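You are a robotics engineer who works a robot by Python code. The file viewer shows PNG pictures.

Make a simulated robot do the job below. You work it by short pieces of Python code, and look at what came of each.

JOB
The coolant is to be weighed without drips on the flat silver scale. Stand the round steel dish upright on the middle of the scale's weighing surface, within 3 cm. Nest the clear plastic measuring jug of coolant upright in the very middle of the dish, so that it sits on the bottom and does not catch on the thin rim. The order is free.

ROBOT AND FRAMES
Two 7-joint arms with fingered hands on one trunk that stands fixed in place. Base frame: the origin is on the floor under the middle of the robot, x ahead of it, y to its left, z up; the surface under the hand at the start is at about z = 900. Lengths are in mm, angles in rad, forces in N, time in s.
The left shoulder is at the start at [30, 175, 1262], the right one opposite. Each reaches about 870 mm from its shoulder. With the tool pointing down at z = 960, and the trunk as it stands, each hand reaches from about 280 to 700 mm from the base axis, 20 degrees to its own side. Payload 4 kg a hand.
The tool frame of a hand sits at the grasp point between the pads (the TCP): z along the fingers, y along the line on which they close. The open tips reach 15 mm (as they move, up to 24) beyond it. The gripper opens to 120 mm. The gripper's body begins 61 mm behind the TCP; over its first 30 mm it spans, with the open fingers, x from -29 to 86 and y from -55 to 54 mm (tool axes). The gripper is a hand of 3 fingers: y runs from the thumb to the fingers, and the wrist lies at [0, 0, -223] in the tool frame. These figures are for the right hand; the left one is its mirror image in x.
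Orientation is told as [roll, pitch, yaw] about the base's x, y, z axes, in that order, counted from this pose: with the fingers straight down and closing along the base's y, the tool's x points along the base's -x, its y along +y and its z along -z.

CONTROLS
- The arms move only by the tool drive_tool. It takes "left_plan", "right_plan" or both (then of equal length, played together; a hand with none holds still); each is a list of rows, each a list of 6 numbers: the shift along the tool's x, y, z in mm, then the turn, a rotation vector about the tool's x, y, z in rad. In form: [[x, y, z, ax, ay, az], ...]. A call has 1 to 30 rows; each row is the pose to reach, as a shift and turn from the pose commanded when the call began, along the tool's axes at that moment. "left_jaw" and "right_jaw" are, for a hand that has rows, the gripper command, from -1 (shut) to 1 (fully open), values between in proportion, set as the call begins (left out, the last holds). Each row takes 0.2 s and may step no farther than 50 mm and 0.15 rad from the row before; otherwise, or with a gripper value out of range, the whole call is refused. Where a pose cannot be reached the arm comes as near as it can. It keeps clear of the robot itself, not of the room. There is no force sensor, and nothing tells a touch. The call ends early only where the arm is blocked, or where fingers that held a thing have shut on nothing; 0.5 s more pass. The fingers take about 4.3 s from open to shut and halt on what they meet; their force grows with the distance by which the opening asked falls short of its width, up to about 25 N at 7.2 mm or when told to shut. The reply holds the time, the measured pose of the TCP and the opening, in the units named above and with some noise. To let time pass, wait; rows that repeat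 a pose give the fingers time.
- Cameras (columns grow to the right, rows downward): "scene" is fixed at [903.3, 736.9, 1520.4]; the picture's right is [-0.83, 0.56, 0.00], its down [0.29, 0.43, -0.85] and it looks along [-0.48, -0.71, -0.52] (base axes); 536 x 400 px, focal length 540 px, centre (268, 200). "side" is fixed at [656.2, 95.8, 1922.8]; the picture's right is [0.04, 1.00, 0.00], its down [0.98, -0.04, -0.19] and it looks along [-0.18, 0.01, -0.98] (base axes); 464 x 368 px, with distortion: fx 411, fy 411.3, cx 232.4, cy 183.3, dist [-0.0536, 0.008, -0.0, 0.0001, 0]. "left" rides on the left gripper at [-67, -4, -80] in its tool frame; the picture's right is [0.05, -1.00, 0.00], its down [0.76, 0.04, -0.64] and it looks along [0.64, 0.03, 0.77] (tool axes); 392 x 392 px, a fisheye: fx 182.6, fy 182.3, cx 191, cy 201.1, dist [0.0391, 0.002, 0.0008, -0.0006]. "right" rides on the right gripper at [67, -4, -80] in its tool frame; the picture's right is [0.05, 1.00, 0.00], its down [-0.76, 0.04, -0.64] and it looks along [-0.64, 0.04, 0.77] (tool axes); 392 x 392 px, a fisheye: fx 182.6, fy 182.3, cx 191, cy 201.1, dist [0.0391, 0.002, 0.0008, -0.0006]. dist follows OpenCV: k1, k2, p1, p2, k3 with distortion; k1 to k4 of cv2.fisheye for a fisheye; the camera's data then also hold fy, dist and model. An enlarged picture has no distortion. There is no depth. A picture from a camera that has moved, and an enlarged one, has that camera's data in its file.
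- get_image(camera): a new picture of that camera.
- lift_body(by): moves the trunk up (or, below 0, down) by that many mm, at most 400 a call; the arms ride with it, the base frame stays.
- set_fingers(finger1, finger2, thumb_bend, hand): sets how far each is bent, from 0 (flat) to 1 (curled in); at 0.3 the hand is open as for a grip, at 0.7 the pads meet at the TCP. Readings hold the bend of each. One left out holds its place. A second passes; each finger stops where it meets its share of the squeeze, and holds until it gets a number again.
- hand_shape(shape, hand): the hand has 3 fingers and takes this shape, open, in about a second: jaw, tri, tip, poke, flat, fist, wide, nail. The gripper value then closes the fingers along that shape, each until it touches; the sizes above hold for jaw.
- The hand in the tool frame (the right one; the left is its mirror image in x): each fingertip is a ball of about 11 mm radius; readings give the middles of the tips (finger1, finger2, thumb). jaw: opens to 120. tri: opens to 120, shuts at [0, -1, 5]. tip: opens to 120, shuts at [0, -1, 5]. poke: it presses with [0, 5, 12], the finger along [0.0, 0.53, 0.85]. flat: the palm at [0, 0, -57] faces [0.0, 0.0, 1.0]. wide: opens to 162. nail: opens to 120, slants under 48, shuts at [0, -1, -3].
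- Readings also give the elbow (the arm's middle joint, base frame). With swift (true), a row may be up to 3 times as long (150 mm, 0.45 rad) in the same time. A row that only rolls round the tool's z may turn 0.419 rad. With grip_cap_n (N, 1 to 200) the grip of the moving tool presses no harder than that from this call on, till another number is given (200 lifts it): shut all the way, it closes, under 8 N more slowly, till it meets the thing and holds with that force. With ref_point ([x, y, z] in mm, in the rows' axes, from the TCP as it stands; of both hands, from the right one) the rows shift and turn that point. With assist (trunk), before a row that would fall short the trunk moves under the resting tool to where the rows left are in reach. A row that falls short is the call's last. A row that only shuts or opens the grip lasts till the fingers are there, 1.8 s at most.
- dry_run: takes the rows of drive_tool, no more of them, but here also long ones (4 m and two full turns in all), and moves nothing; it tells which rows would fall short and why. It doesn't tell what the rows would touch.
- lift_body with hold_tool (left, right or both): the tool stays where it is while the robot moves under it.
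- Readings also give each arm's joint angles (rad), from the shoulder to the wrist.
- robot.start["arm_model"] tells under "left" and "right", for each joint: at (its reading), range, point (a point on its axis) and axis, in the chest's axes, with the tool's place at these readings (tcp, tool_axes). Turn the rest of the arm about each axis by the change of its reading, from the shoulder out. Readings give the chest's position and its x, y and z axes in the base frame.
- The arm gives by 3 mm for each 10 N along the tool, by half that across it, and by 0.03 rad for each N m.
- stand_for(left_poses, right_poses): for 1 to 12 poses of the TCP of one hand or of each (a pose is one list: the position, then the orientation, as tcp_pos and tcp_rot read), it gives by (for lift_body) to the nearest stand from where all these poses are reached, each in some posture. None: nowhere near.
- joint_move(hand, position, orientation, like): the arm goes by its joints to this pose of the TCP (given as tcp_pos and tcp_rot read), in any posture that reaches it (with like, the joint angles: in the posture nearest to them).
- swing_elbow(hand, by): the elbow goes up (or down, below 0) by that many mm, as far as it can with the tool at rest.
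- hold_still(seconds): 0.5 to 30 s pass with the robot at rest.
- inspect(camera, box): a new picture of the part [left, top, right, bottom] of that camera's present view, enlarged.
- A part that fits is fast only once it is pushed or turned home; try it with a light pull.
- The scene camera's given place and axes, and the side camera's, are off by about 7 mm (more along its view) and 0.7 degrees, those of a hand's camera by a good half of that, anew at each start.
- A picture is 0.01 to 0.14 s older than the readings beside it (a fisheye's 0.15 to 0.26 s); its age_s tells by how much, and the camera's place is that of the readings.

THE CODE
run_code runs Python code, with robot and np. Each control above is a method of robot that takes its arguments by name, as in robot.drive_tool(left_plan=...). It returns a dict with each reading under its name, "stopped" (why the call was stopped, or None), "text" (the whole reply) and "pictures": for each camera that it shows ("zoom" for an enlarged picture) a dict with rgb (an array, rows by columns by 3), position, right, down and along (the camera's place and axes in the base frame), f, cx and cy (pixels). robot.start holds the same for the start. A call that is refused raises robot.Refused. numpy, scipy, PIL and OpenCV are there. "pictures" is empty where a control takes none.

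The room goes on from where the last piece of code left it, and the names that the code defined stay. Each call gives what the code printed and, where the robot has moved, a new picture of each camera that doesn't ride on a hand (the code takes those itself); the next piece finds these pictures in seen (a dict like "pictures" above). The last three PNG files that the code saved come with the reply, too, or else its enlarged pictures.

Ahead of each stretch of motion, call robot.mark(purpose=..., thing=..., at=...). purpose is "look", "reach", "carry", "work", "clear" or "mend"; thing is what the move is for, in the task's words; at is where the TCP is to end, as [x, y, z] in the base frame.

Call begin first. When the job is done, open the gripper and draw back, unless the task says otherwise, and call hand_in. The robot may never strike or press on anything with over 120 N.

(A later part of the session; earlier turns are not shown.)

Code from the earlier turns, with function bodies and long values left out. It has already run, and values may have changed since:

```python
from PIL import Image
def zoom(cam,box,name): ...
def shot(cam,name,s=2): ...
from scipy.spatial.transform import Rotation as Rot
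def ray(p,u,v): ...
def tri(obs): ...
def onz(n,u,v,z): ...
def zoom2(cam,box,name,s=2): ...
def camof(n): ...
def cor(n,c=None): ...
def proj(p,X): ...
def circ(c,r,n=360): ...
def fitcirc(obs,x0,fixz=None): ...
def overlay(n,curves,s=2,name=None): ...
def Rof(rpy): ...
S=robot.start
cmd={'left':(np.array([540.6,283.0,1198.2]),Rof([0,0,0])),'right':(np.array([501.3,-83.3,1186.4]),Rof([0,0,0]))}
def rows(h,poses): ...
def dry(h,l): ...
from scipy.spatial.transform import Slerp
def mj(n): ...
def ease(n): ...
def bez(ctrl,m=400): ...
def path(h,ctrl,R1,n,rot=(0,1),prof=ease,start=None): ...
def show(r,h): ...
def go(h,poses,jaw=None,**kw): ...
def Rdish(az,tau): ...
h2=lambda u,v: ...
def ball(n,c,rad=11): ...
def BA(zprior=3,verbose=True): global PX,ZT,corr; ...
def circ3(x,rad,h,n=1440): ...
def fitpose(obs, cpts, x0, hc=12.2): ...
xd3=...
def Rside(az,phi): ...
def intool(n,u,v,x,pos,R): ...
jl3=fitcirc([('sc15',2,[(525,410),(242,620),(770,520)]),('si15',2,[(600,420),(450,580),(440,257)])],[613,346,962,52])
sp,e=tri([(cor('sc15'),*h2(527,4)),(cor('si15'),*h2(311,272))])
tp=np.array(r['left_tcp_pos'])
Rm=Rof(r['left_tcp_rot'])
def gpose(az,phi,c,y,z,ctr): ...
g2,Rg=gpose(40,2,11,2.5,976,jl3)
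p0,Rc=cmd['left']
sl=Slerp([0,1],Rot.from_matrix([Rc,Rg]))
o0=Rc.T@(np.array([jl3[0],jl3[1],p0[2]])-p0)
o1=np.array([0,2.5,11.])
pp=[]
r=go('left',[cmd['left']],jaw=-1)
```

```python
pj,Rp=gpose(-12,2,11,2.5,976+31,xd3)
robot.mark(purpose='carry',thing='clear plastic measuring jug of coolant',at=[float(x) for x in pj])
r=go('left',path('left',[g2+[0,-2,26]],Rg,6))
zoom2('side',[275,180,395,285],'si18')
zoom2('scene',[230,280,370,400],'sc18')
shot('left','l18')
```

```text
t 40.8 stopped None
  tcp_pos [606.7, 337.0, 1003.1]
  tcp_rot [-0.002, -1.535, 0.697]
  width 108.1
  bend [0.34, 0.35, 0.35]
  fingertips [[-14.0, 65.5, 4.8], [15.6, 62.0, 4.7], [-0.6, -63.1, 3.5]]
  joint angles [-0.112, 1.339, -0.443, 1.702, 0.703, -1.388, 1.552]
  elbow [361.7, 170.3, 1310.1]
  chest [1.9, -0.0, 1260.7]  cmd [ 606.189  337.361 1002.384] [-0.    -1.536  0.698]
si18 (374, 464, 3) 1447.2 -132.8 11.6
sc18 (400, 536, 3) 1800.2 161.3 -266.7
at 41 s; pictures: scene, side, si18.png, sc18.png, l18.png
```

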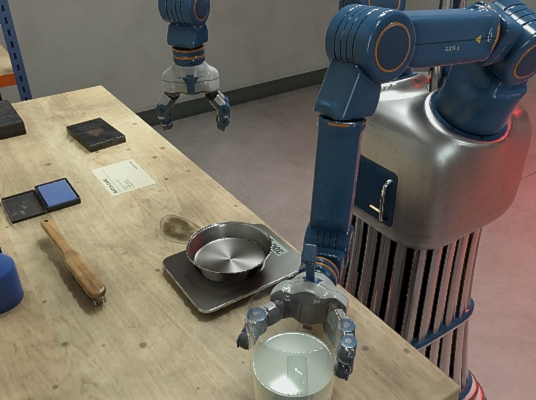

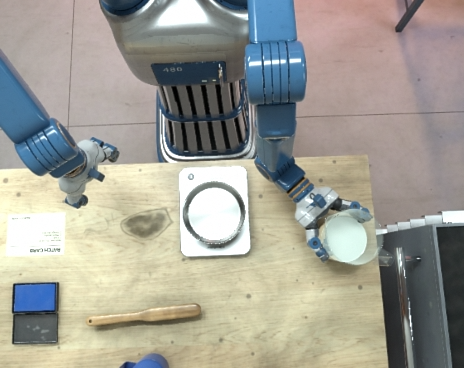

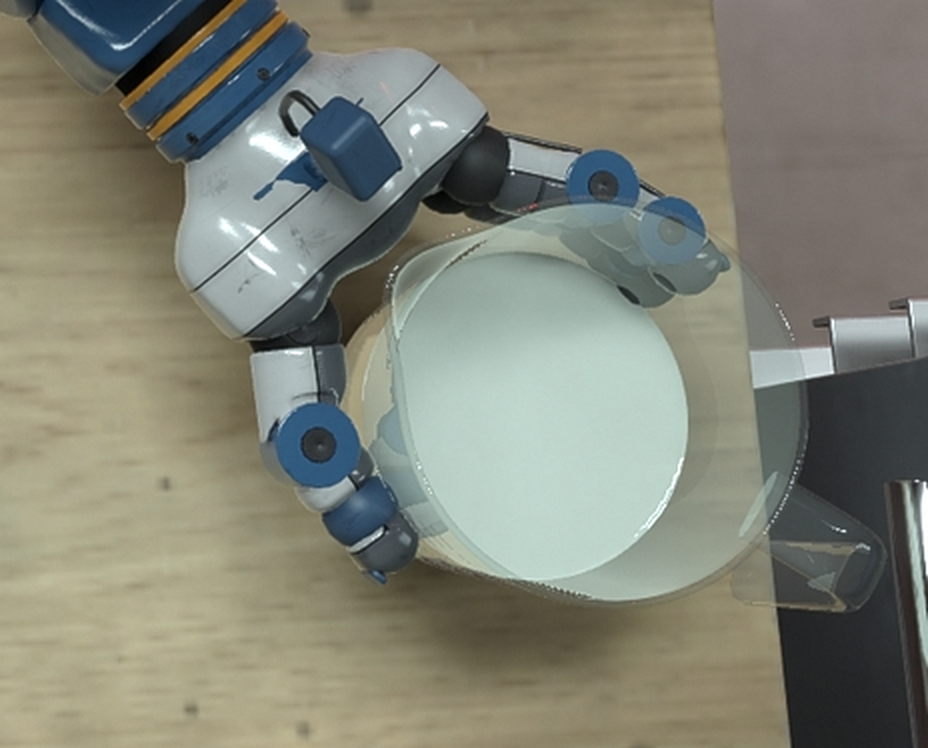

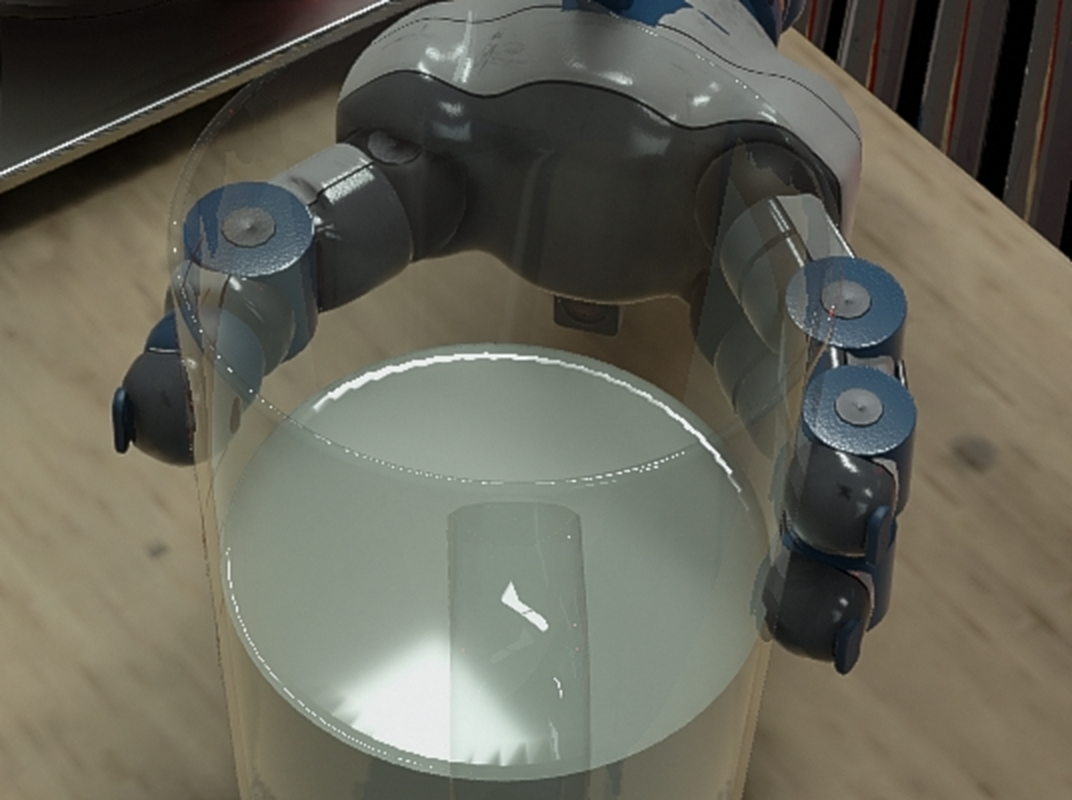

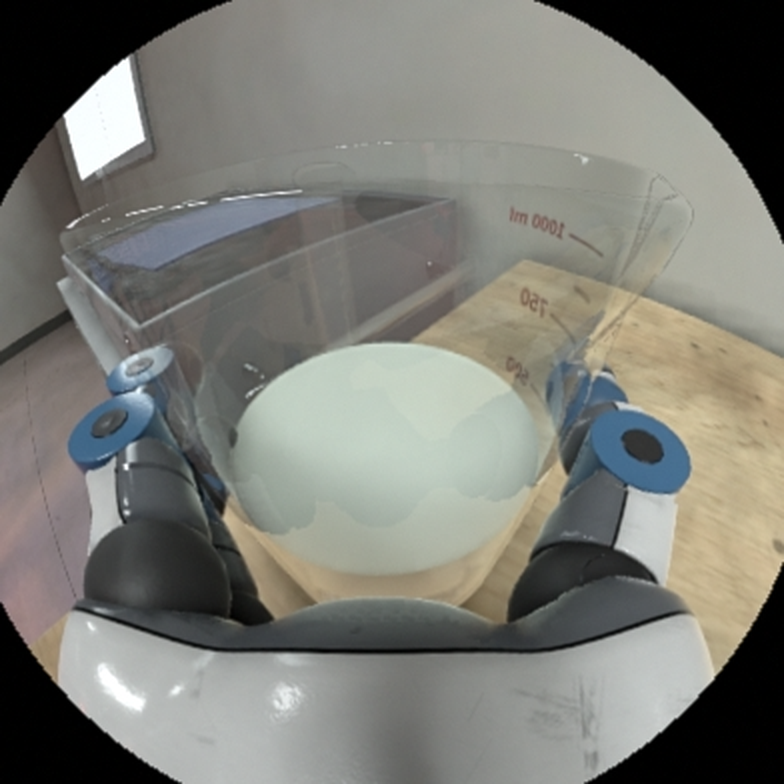

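```python
pj,Rp=gpose(-15,2,11,1.5,976+31,xd3)
robot.mark(purpose='carry',thing='clear plastic measuring jug of coolant',at=[float(x) for x in pj])
p0=cmd['left'][0]
pp=path('left',[p0+[-5,-25,85],pj+[10,60,85],pj+[0,0,48]],Rp,22,prof=mj)
print(np.array([p for p,_ in pp]).round())
d=robot.dry_run(left_plan=rows('left',pp+[(pj,Rp)]))['text'];print(d)
assert 'every row is in reach' in d
r=go('left',pp)
zoom2('side',[160,160,280,275],'si19')
zoom2('scene',[140,135,340,290],'sc19')
zoom2('right',[150,205,270,300],'r19z')
```

```text
[[ 606.  337. 1003.]
 [ 606.  337. 1004.]
 [ 606.  335. 1009.]
 [ 605.  332. 1016.]
 [ 603.  325. 1025.]
 [ 600.  314. 1036.]
 [ 596.  299. 1047.]
 [ 590.  280. 1057.]
 [ 583.  257. 1065.]
 [ 576.  232. 1071.]
 [ 568.  206. 1075.]
 [ 560.  180. 1077.]
 [ 553.  154. 1077.]
 [ 546.  130. 1076.]
 [ 540.  109. 1073.]
 [ 535.   90. 1070.]
 [ 532.   76. 1066.]
 [ 529.   65. 1062.]
 [ 528.   58. 1059.]
 [ 527.   54. 1056.]
 [ 527.   52. 1056.]
 [ 527.   52. 1055.]]
every row is in reach
left fingertips at the last pose, as now bent (base frame): [[550.0, 113.0, 1022.0], [548.0, 111.0, 992.0], [515.0, -9.0, 1008.0]]
t 45.6 stopped None
  tcp_pos [528.6, 51.4, 1055.9]
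  tcp_rot [-0.007, -1.531, -0.251]
  width 107.9
  bend [0.34, 0.35, 0.35]
  fingertips [[-14.9, 64.8, 4.9], [15.3, 62.6, 5.1], [-0.6, -63.1, 3.5]]
  joint angles [-0.483, 1.274, -0.463, 2.218, 0.045, -1.73, 1.688]
  elbow [325.6, 67.2, 1369.1]
  chest [0.9, -0.0, 1261.0]  cmd [ 526.59    52.05  1055.384] [-0.    -1.536 -0.262]
si19 (374, 464, 3) 1331.4 272.4 75.5
sc19 (400, 536, 3) 1393.7 340.3 167.7
r19z (392, 392, 3) 519.0 129.5 25.7
at 46 s; pictures: scene, side, si19.png, sc19.png, r19z.png
```

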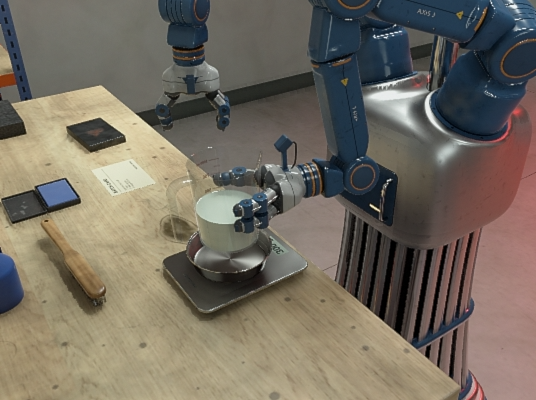

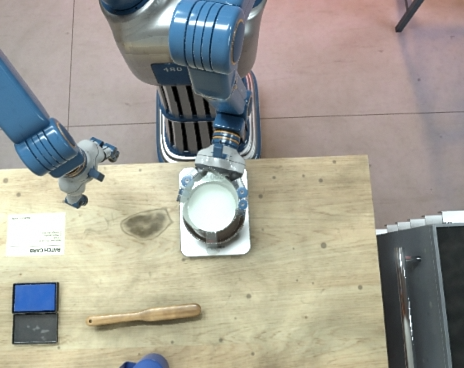

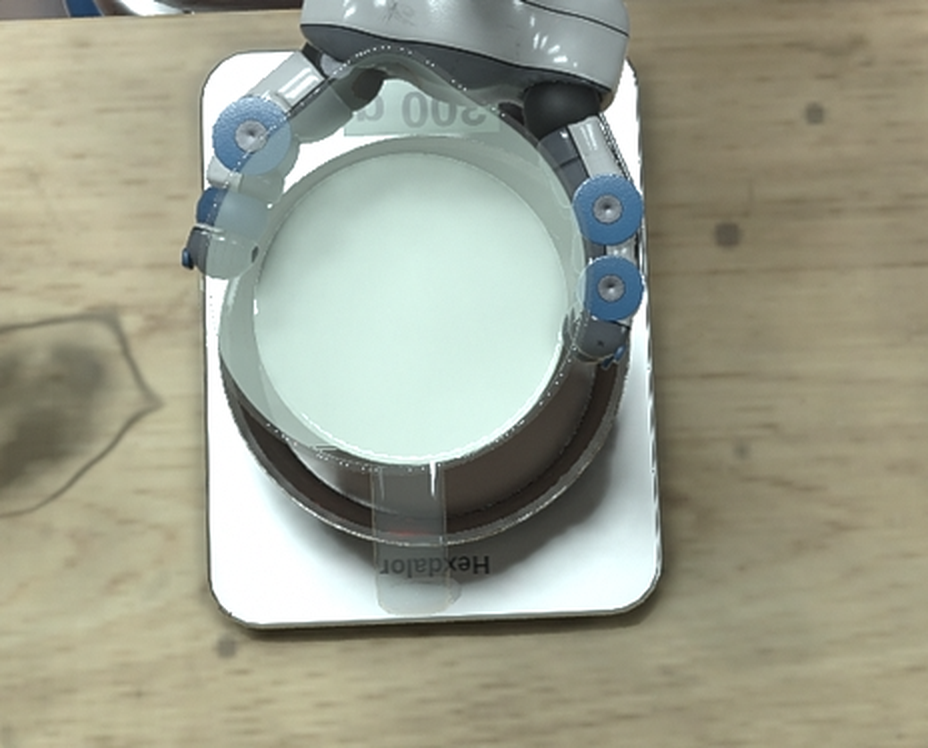

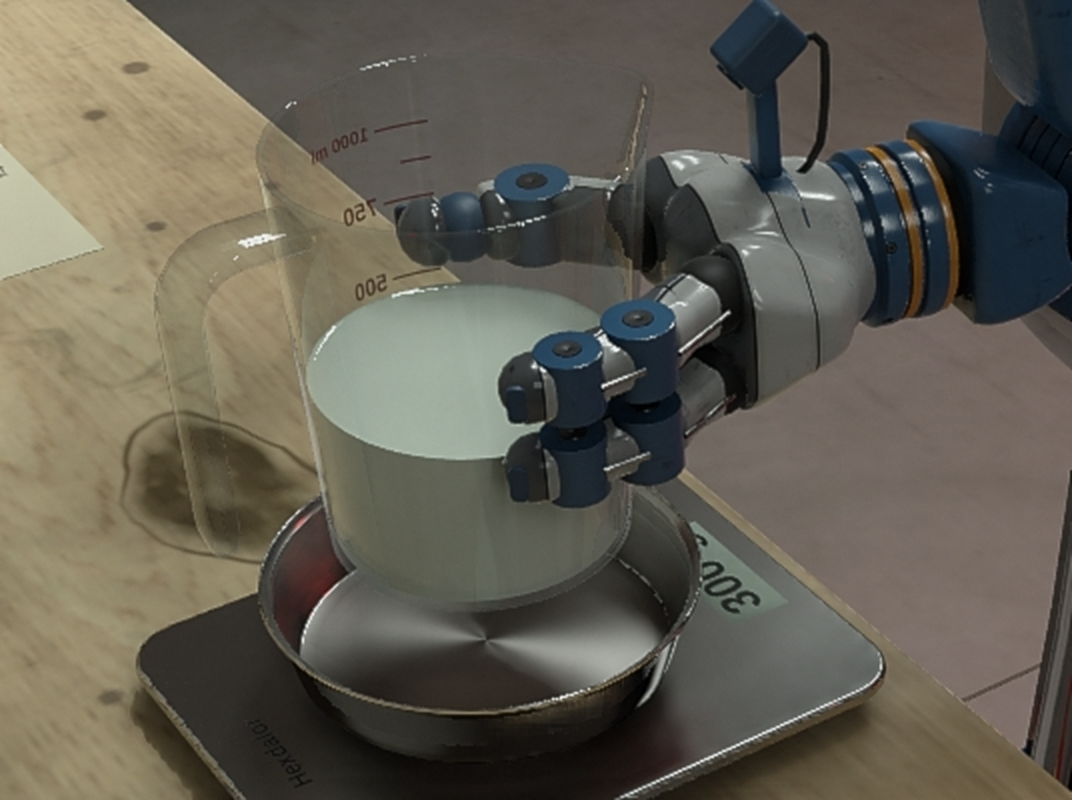

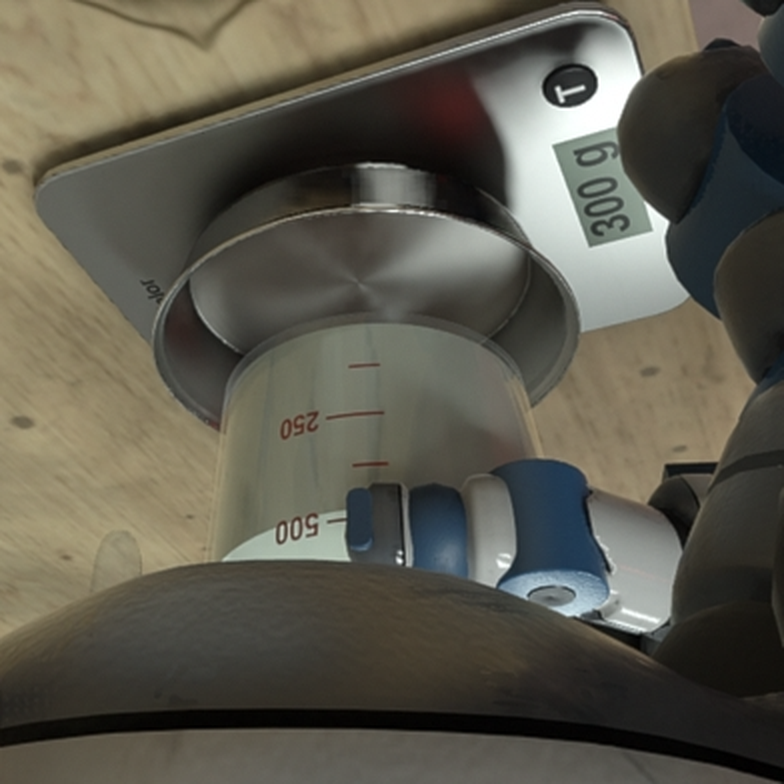

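```python
dcen,e=tri([(cor('sc19'),*h2(486,640)),(cor('r19z'),*h2(360,286)),(cor('si10'),*h2(420,381))]);print('dish centre',dcen,e)
xj4=fitpose([('sc19',2,59.5,144.3,[(257,155),(450,233),(440,53),(330,216)]),('si19',2,59.5,144.3,[(410,471),(219,275),(600,278),(545,405),(280,418)]),('sc19',2,52,61,[(307,385),(460,459),(470,284)]),('si19',2,52,61,[(255,310),(573,308),(412,152)]),('sc19',2,49.5,1,[(475,611),(345,562),(610,558)]),('r19z',2,49.5,1,[(375,311),(230,380),(520,372)])],[],[538,50,979,0,0.0])
print('handle end',tri([(cor('sc19'),*h2(225,557)),(cor('r19z'),*h2(118,532))]))
overlay('sc19',[circ3(xj4,59.5,144.3,90),circ3(xj4,52,61,90),circ3(xj4,49.5,1,90),circ3(xd3,75.3,41,90)])
overlay('si19',[circ3(xj4,59.5,144.3,90),circ3(xj4,52,61,90),circ3(xj4,49.5,1,90),circ3(xd3,75.3,41,90)])
overlay('r19z',[circ3(xj4,59.5,144.3,90),circ3(xj4,52,61,90),circ3(xj4,49.5,1,90),circ3(xd3,75.3,41,90)])
```

```text
dish centre [537.728  51.556 930.808] [0.423 0.405 0.509]
pose [536.831  50.625 980.22 ] tilt deg [-1.154  0.264] res [ 3.5 -1.9  0.5 -0.6  0.4 -3.5 -0.1 -1.  -2.1  1.8 -0.3 -0.2  0.9  1.1
  0.7  0.7  0.1 -0.1  2.2  0.2  1.3]
handle end (array([ 631.499,   54.083, 1005.307]), array([1.162, 1.162]))
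at 46 s; pictures: ov_sc19.png, ov_si19.png, ov_r19z.png
```

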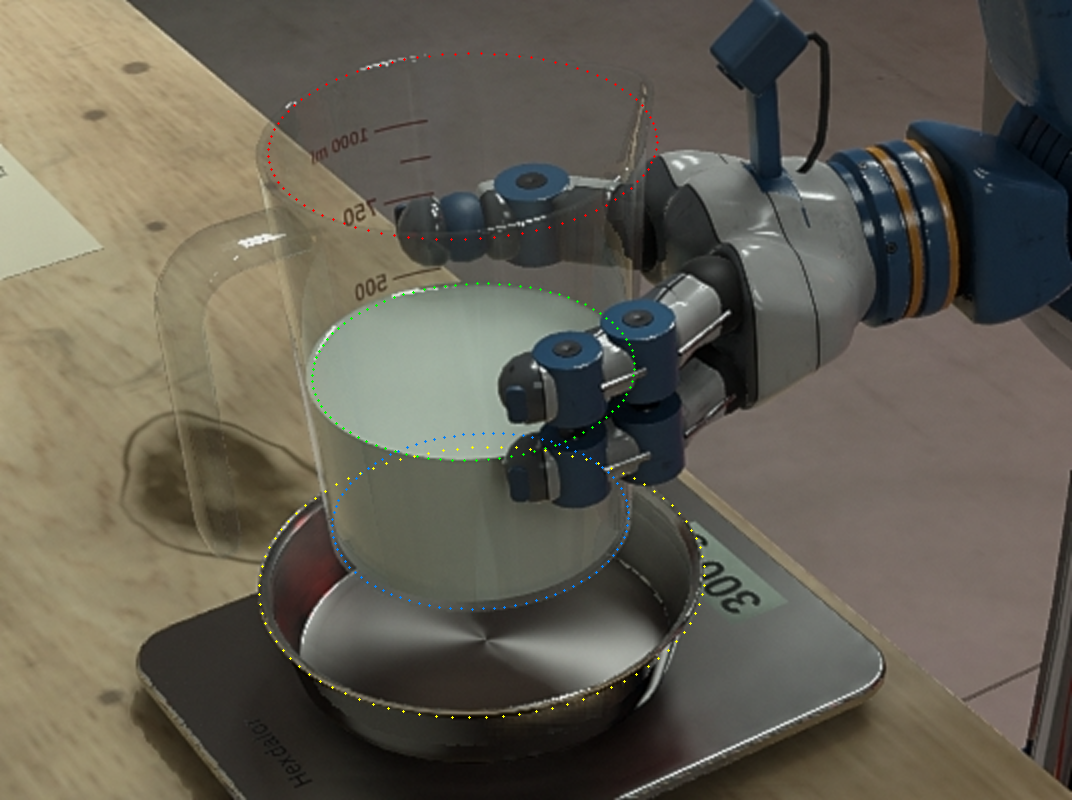

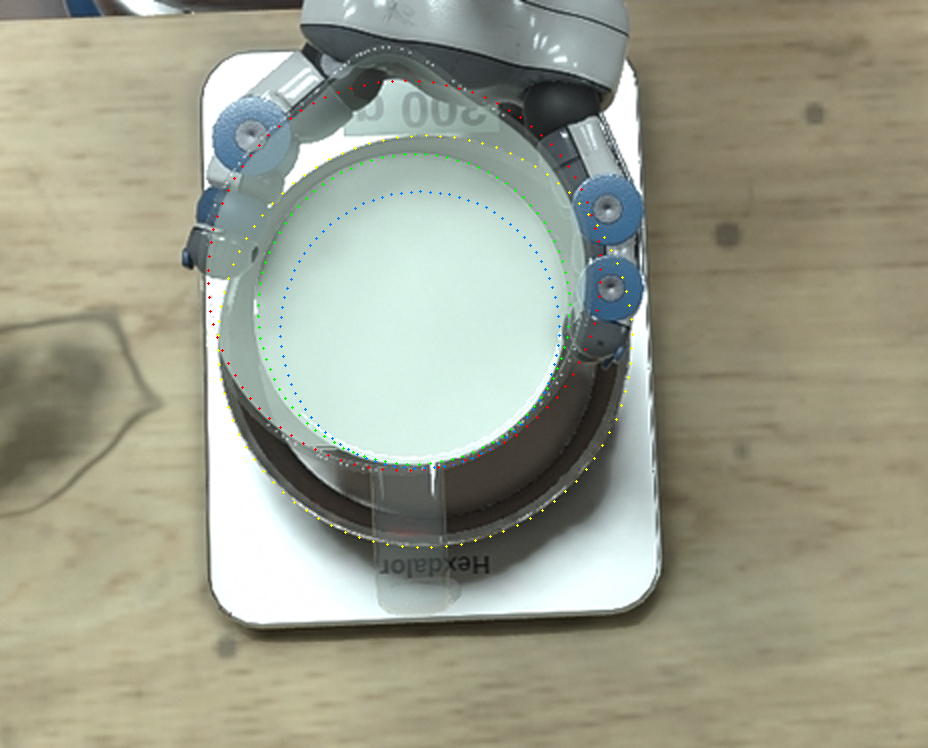

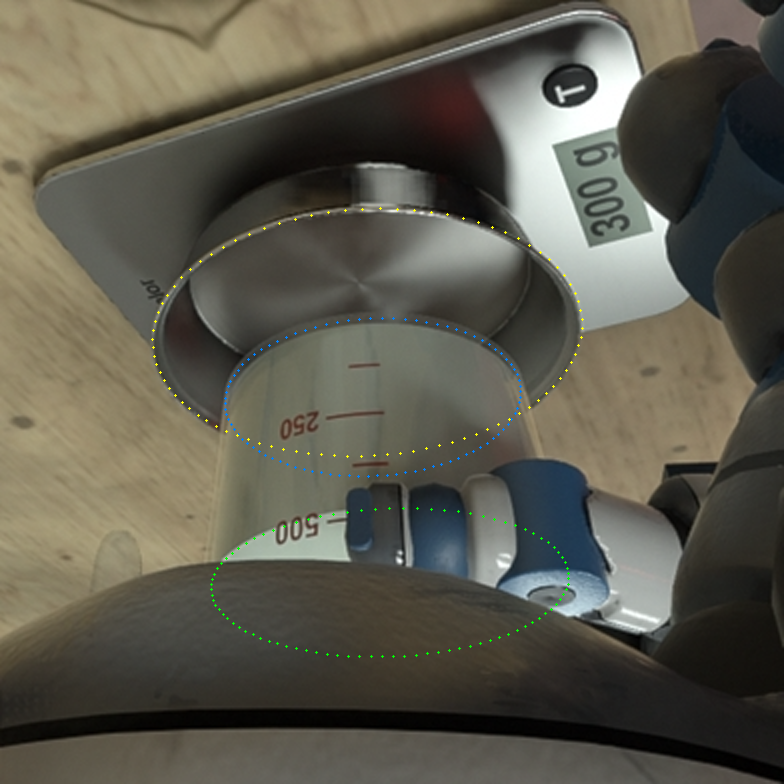

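```python
pj=np.array([526.9,52.7,1006.8])
robot.mark(purpose='carry',thing='clear plastic measuring jug of coolant',at=[float(x) for x in pj])
r=go('left',path('left',[pj],Rp,11,prof=mj))
zoom2('side',[160,160,280,275],'si20')
zoom2('scene',[140,160,340,315],'sc20')
zoom2('right',[150,205,270,300],'r20z')
```

```text
t 47.9 stopped None
  tcp_pos [525.5, 52.3, 1008.6]
  tcp_rot [-0.042, -1.533, -0.215]
  width 107.9
  bend [0.34, 0.35, 0.35]
  fingertips [[-15.6, 65.5, 5.0], [15.4, 61.5, 4.7], [-0.6, -63.1, 3.5]]
  joint angles [-0.422, 1.417, -0.442, 2.108, 0.056, -1.778, 1.691]
  elbow [340.6, 65.7, 1320.3]
  chest [1.5, 1.2, 1261.8]  cmd [ 526.9   52.7 1006.8] [-0.    -1.536 -0.262]
si20 (374, 464, 3) 1331.4 272.4 75.5
sc20 (400, 536, 3) 1393.7 340.3 103.2
r20z (392, 392, 3) 519.0 129.5 25.7
at 48 s; pictures: scene, side, si20.png, sc20.png, r20z.png
```

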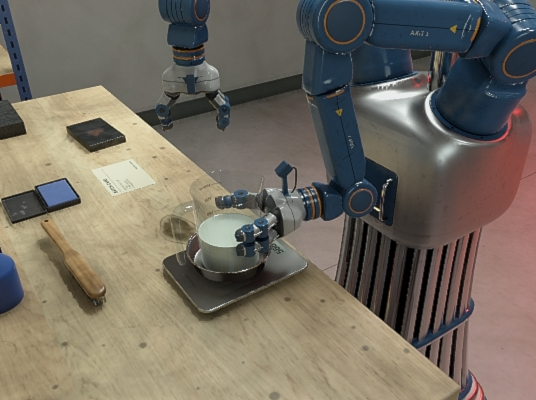

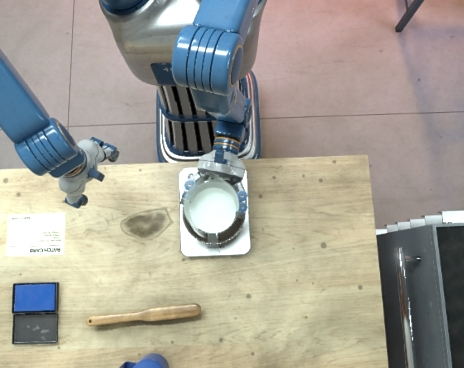

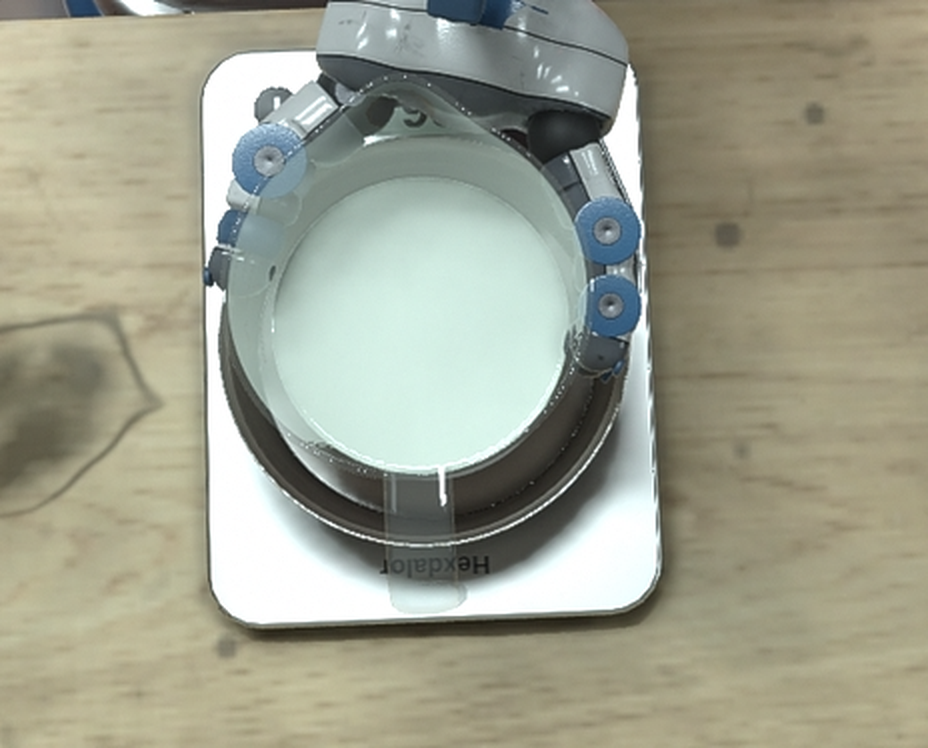

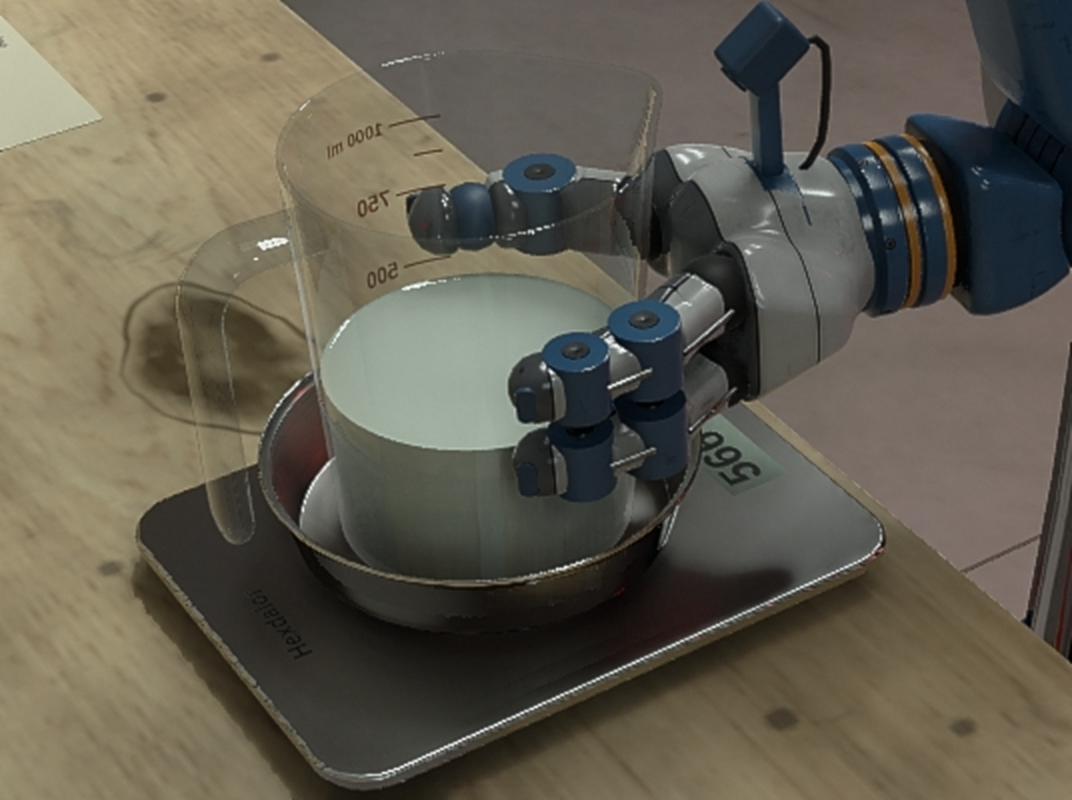

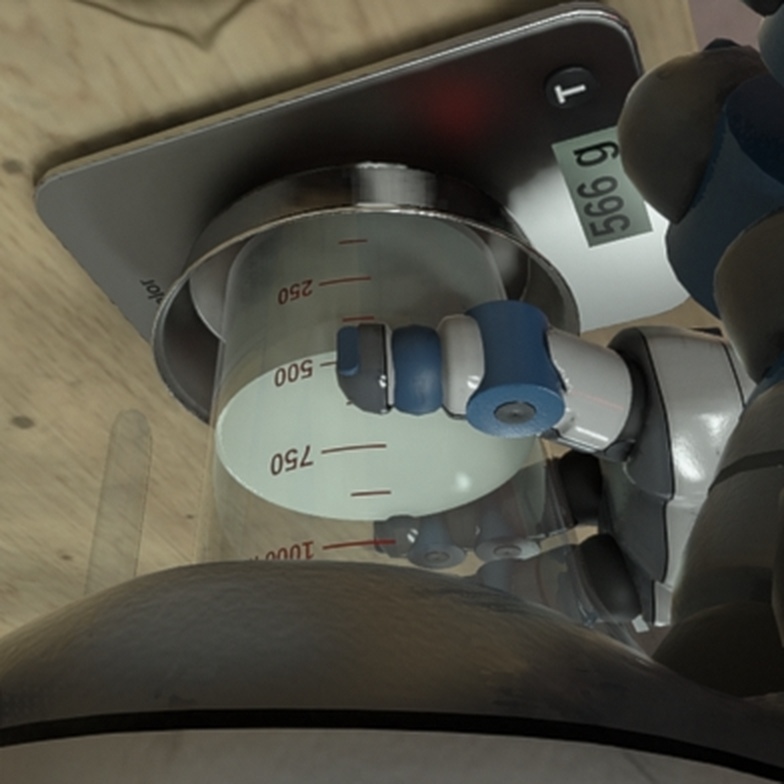

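```python
jl5=fitcirc([('sc20',2,[(321,372),(480,450),(485,273)]),('si20',2,[(272,325),(571,322),(420,177)]),('r20z',2,[(217,430),(375,520)])],[537,51,992,52])
print('trunk plate',tri([(seen['scene'],352,160),(seen['side'],172,69)]))
print('trunk handle',tri([(seen['scene'],386,178),(seen['side'],221,64)]))
zoom2('scene',[300,90,536,300],'sc_tr'); zoom2('side',[100,0,300,160],'si_tr')
```

```text
fit [537.078  52.055 994.712  52.382] res [ 0.289 -0.283 -0.501  0.163  0.024  0.142 -0.234  0.109]
trunk plate (array([173.645, -32.135, 976.923]), array([11.122, 11.122]))
trunk handle (array([179.776,  86.305, 991.246]), array([2.997, 2.997]))
sc_tr (400, 536, 3) 1028.7 25.5 209.5
si_tr (374, 464, 3) 939.4 307.5 426.1
at 48 s; pictures: sc_tr.png, si_tr.png
```

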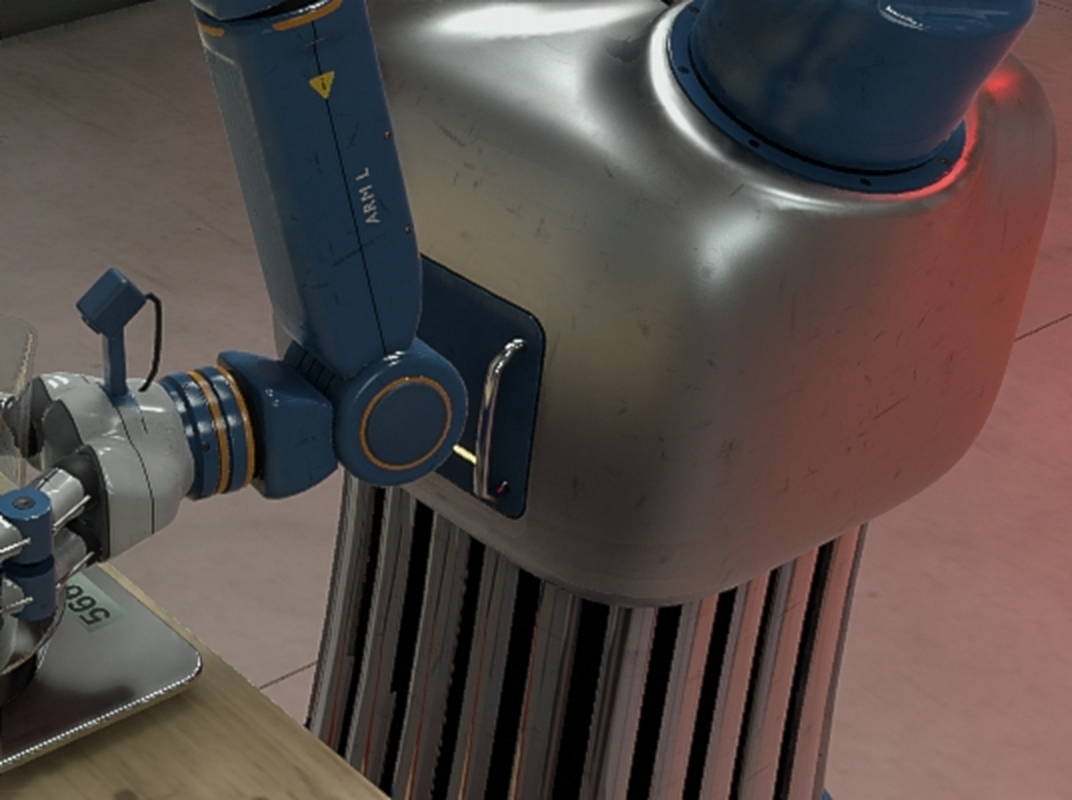

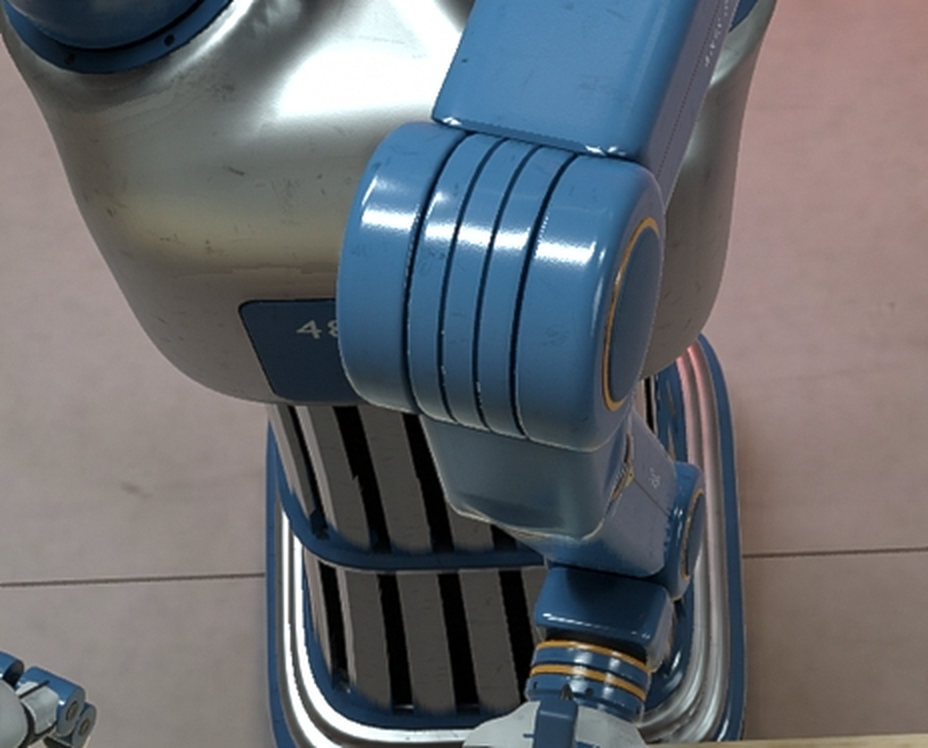

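```python
p0,Rc=cmd['left']; ctr=np.array([537.4,51.5,p0[2]]); o0=Rc.T@(ctr-p0)
sph=[((x,80,0),11) for x in(-15,15)]+[((x,63,-30),12) for x in(-15,15)]+[((0,-81,-2),11),((0,-58,-30),13.5),((0,-45,-48),15),((0,0,-70),13),((-70,-4,-92),14)]
pp=[]
for s in ease(12):
    a=np.clip((s-0.12)/0.88,0,1); a=a*a*(3-2*a)
    R=Rside(-15-30*a,2+20*a); o=o0+np.array([0,-o0[1],120])*s
    p=ctr+[0,0,35*s]-R@o; pp.append((p,R))
    cl=[]
    for c,rad in sph:
        w=p+R@np.array(c); h=np.clip(w[2]+rad-931,0,145); az=np.degrees(np.arctan2(w[1]-ctr[1],w[0]-ctr[0]))%360
        rw=50+9.5*h/145+12*h/145*max(0,1-abs(az-181)/28); cl.append(np.hypot(*(w[:2]-ctr[:2]))-rad-rw)
    print(p.round(),'wrist',(p-223*R[:,2]).round(),'clear',round(min(cl),1))
d=robot.dry_run(left_plan=rows('left',pp))['text'];print(d)
assert 'every row is in reach' in d and min((p-223*R[:,2])[0] for p,R in pp)>260
robot.mark(purpose='clear',thing='clear plastic measuring jug of coolant',at=[float(x) for x in pp[-1][0]])
r=go('left',[cmd['left']],jaw=0.72)
assert r['left_width']>125
r=go('left',pp)
zoom2('side',[165,165,275,260],'si21')
zoom2('scene',[140,160,340,315],'sc21')
zoom2('right',[150,205,270,300],'r21z')
```

```text
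[ 525.   53. 1007.] wrist [ 310.  111. 1015.] clear 3.4
[ 519.   55. 1009.] wrist [ 304.  113. 1017.] clear 7.1
[ 510.   58. 1013.] wrist [ 295.  115. 1021.] clear 13.2
[ 498.   62. 1017.] wrist [ 285.  126. 1030.] clear 19.8
[ 486.   70. 1025.] wrist [ 279.  149. 1048.] clear 26.3
[ 475.   82. 1036.] wrist [ 279.  182. 1075.] clear 34.1
[ 468.   97. 1050.] wrist [ 287.  216. 1105.] clear 41.3
[ 463.  112. 1064.] wrist [ 298.  245. 1133.] clear 44.7
[ 460.  123. 1076.] wrist [ 306.  265. 1154.] clear 55.3
[ 456.  131. 1084.] wrist [ 308.  277. 1167.] clear 63.3
[ 453.  136. 1089.] wrist [ 307.  282. 1172.] clear 68.4
[ 452.  137. 1090.] wrist [ 306.  283. 1174.] clear 70.0
every row is in reach
left fingertips at the last pose, as now bent (base frame): [[506.0, 175.0, 1104.0], [496.0, 182.0, 1075.0], [411.0, 91.0, 1089.0]]
t 49.3 stopped None
  tcp_pos [527.7, 52.7, 1006.4]
  tcp_rot [0.005, -1.534, -0.264]
  width 138.8
  bend [0.18, 0.2, 0.07]
  fingertips [[-15.9, 80.8, -2.2], [15.4, 79.2, 0.1], [-0.4, -81.2, -2.9]]
  joint angles [-0.422, 1.417, -0.442, 2.107, 0.058, -1.777, 1.689]
  elbow [338.9, 64.2, 1318.4]
  chest [1.4, 1.3, 1261.8]  cmd [ 526.9   52.7 1006.8] [-0.    -1.536 -0.262]
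t 52.0 stopped None
  tcp_pos [450.9, 136.6, 1090.9]
  tcp_rot [-0.007, -1.184, -0.779]
  width 139.5
  bend [0.19, 0.19, 0.05]
  fingertips [[-16.6, 80.2, -1.1], [15.0, 80.3, -0.9], [-0.6, -81.3, -3.9]]
  joint angles [-0.515, 1.108, -1.131, 2.37, -1.007, -1.709, 1.876]
  elbow [310.8, 105.4, 1427.8]
  chest [1.4, 1.2, 1261.4]  cmd [ 451.78   137.12  1090.328] [ 0.    -1.187 -0.785]
si21 (374, 464, 3) 1614.0 280.9 71.8
sc21 (400, 536, 3) 1393.7 340.3 103.2
r21z (392, 392, 3) 519.0 129.5 25.7
at 52 s; pictures: scene, side, si21.png, sc21.png, r21z.png
```

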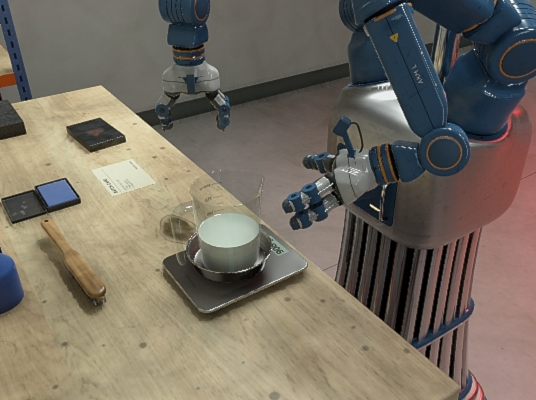

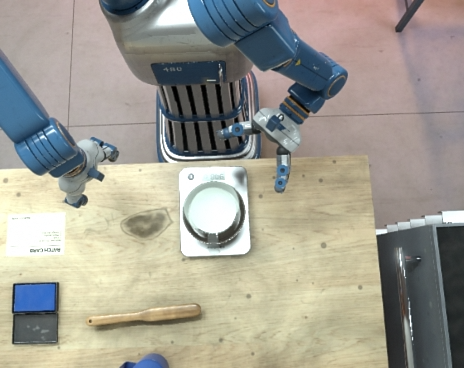

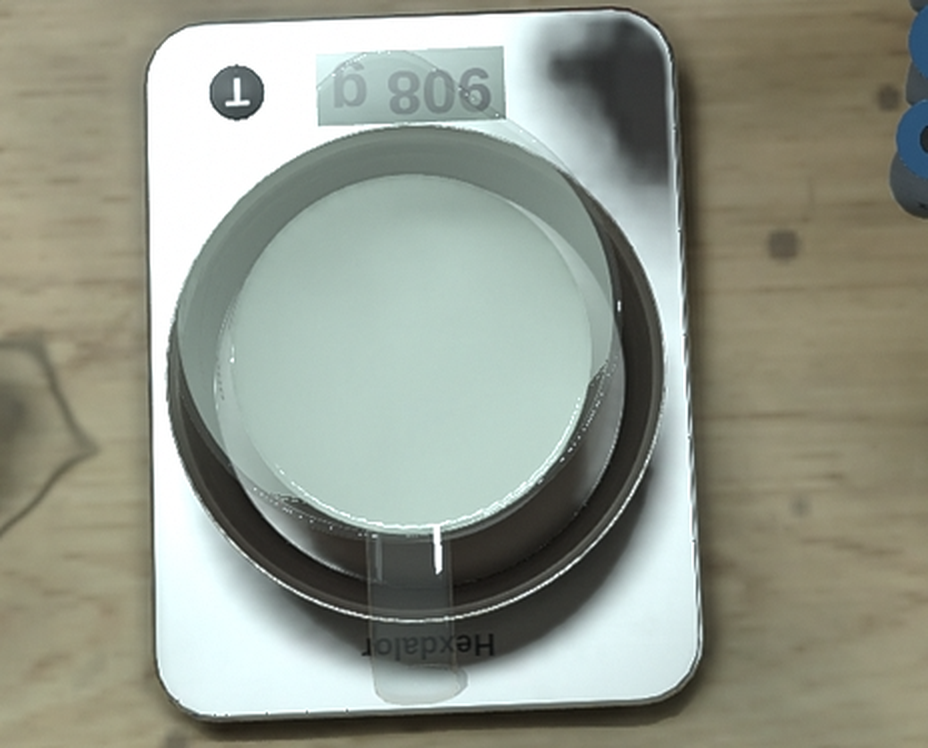

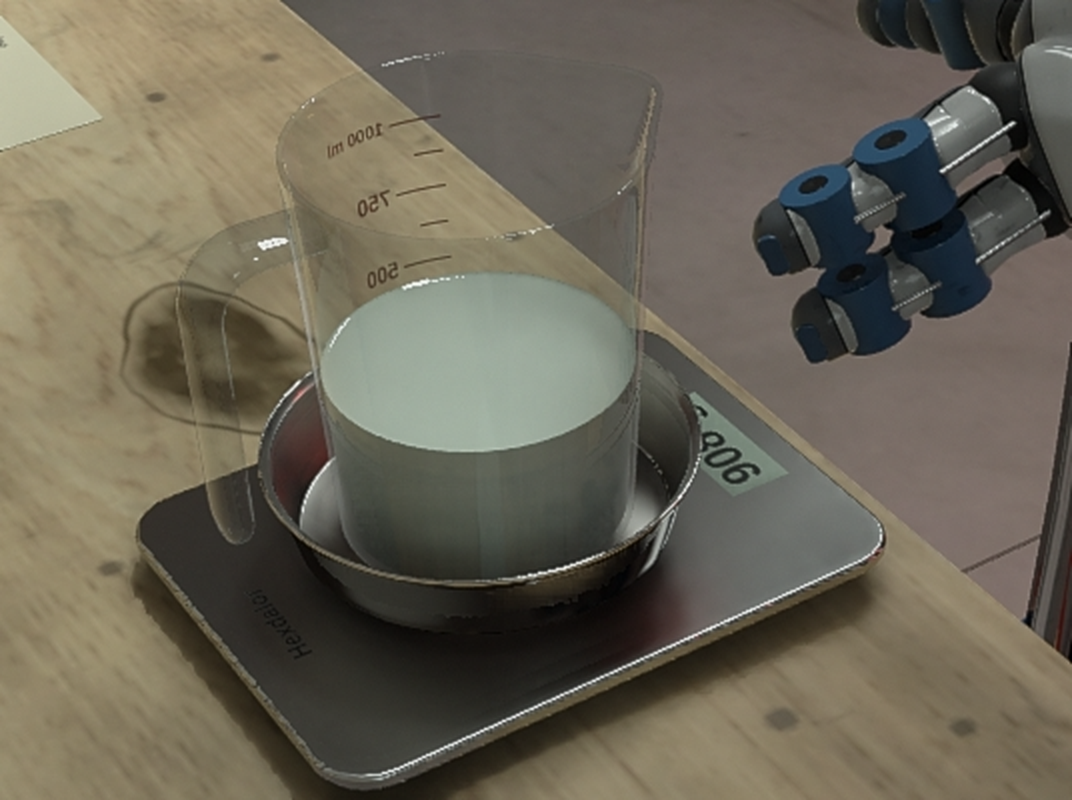

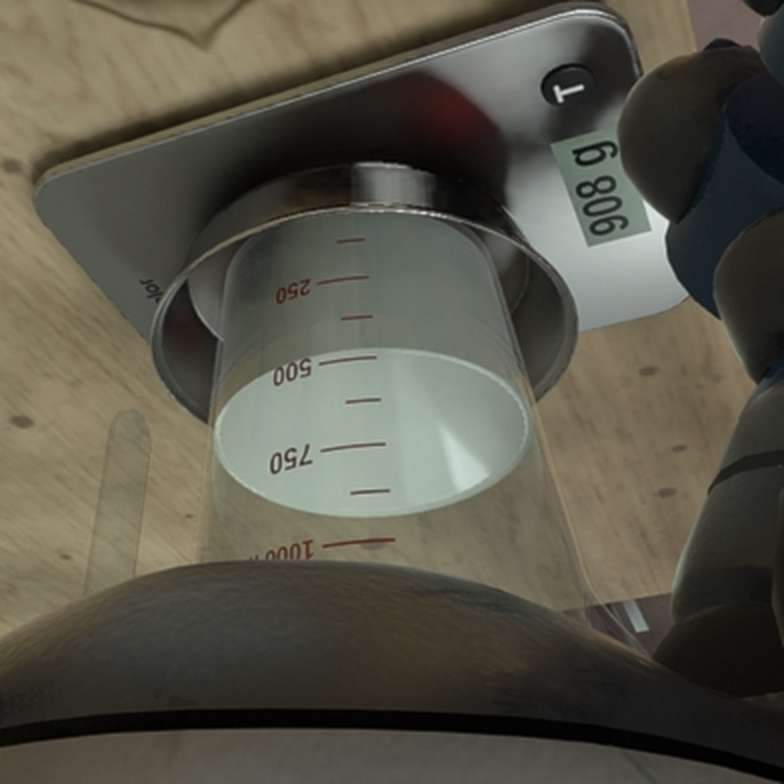

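```python
dr=fitcirc([('sc21',2,[(257,465),(470,590),(703,440)]),('si21',2,[(166,375),(417,623),(666,370),(415,125)]),('r21z',2,[(151,345),(579,330),(365,206)])],[538,51,960,75])
jl=fitcirc([('sc21',2,[(321,372),(480,452),(485,273),(637,358)]),('si21',2,[(233,350),(594,350),(410,174)]),('r21z',2,[(215,430),(375,517),(531,425),(370,347)])],[537,51,993,52])
print('jug-dish',np.hypot(*(jl[:2]-dr[:2])),'dish-scale centre',np.hypot(dr[0]-527.8,dr[1]-50.5))
a=S['pictures']['side']['rgb'];b=seen['side']['rgb']
Image.fromarray(np.hstack([a,b])).save('cmp.png')
```

```text
fit [537.857  51.354 957.8    75.27 ] res [ 0.427  0.567 -0.146  0.105 -0.388 -0.296  0.238 -0.094  0.094 -0.445]
fit [537.205  51.81  993.633  52.294] res [ 0.18  -0.381  0.378  0.046 -0.411  0.523  0.85  -0.11  -0.283 -1.111
  0.38 ]
jug-dish 0.7955743552756097 dish-scale centre 10.093584426755035
at 52 s; pictures: cmp.png
```

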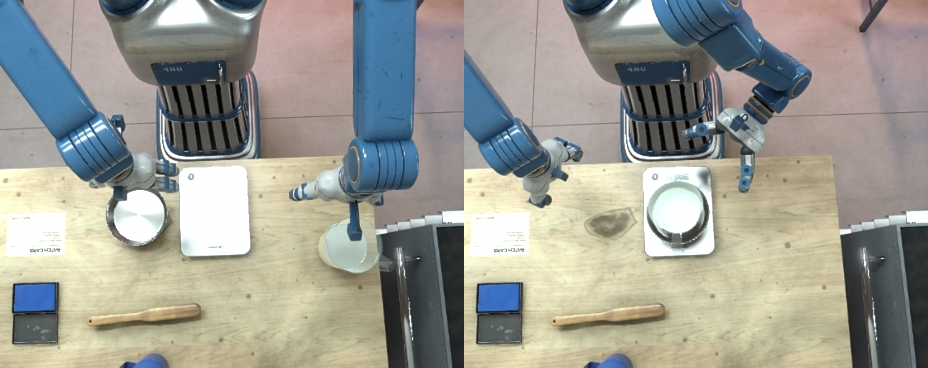

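Request:
hand_in()

```text
Handed in.
```

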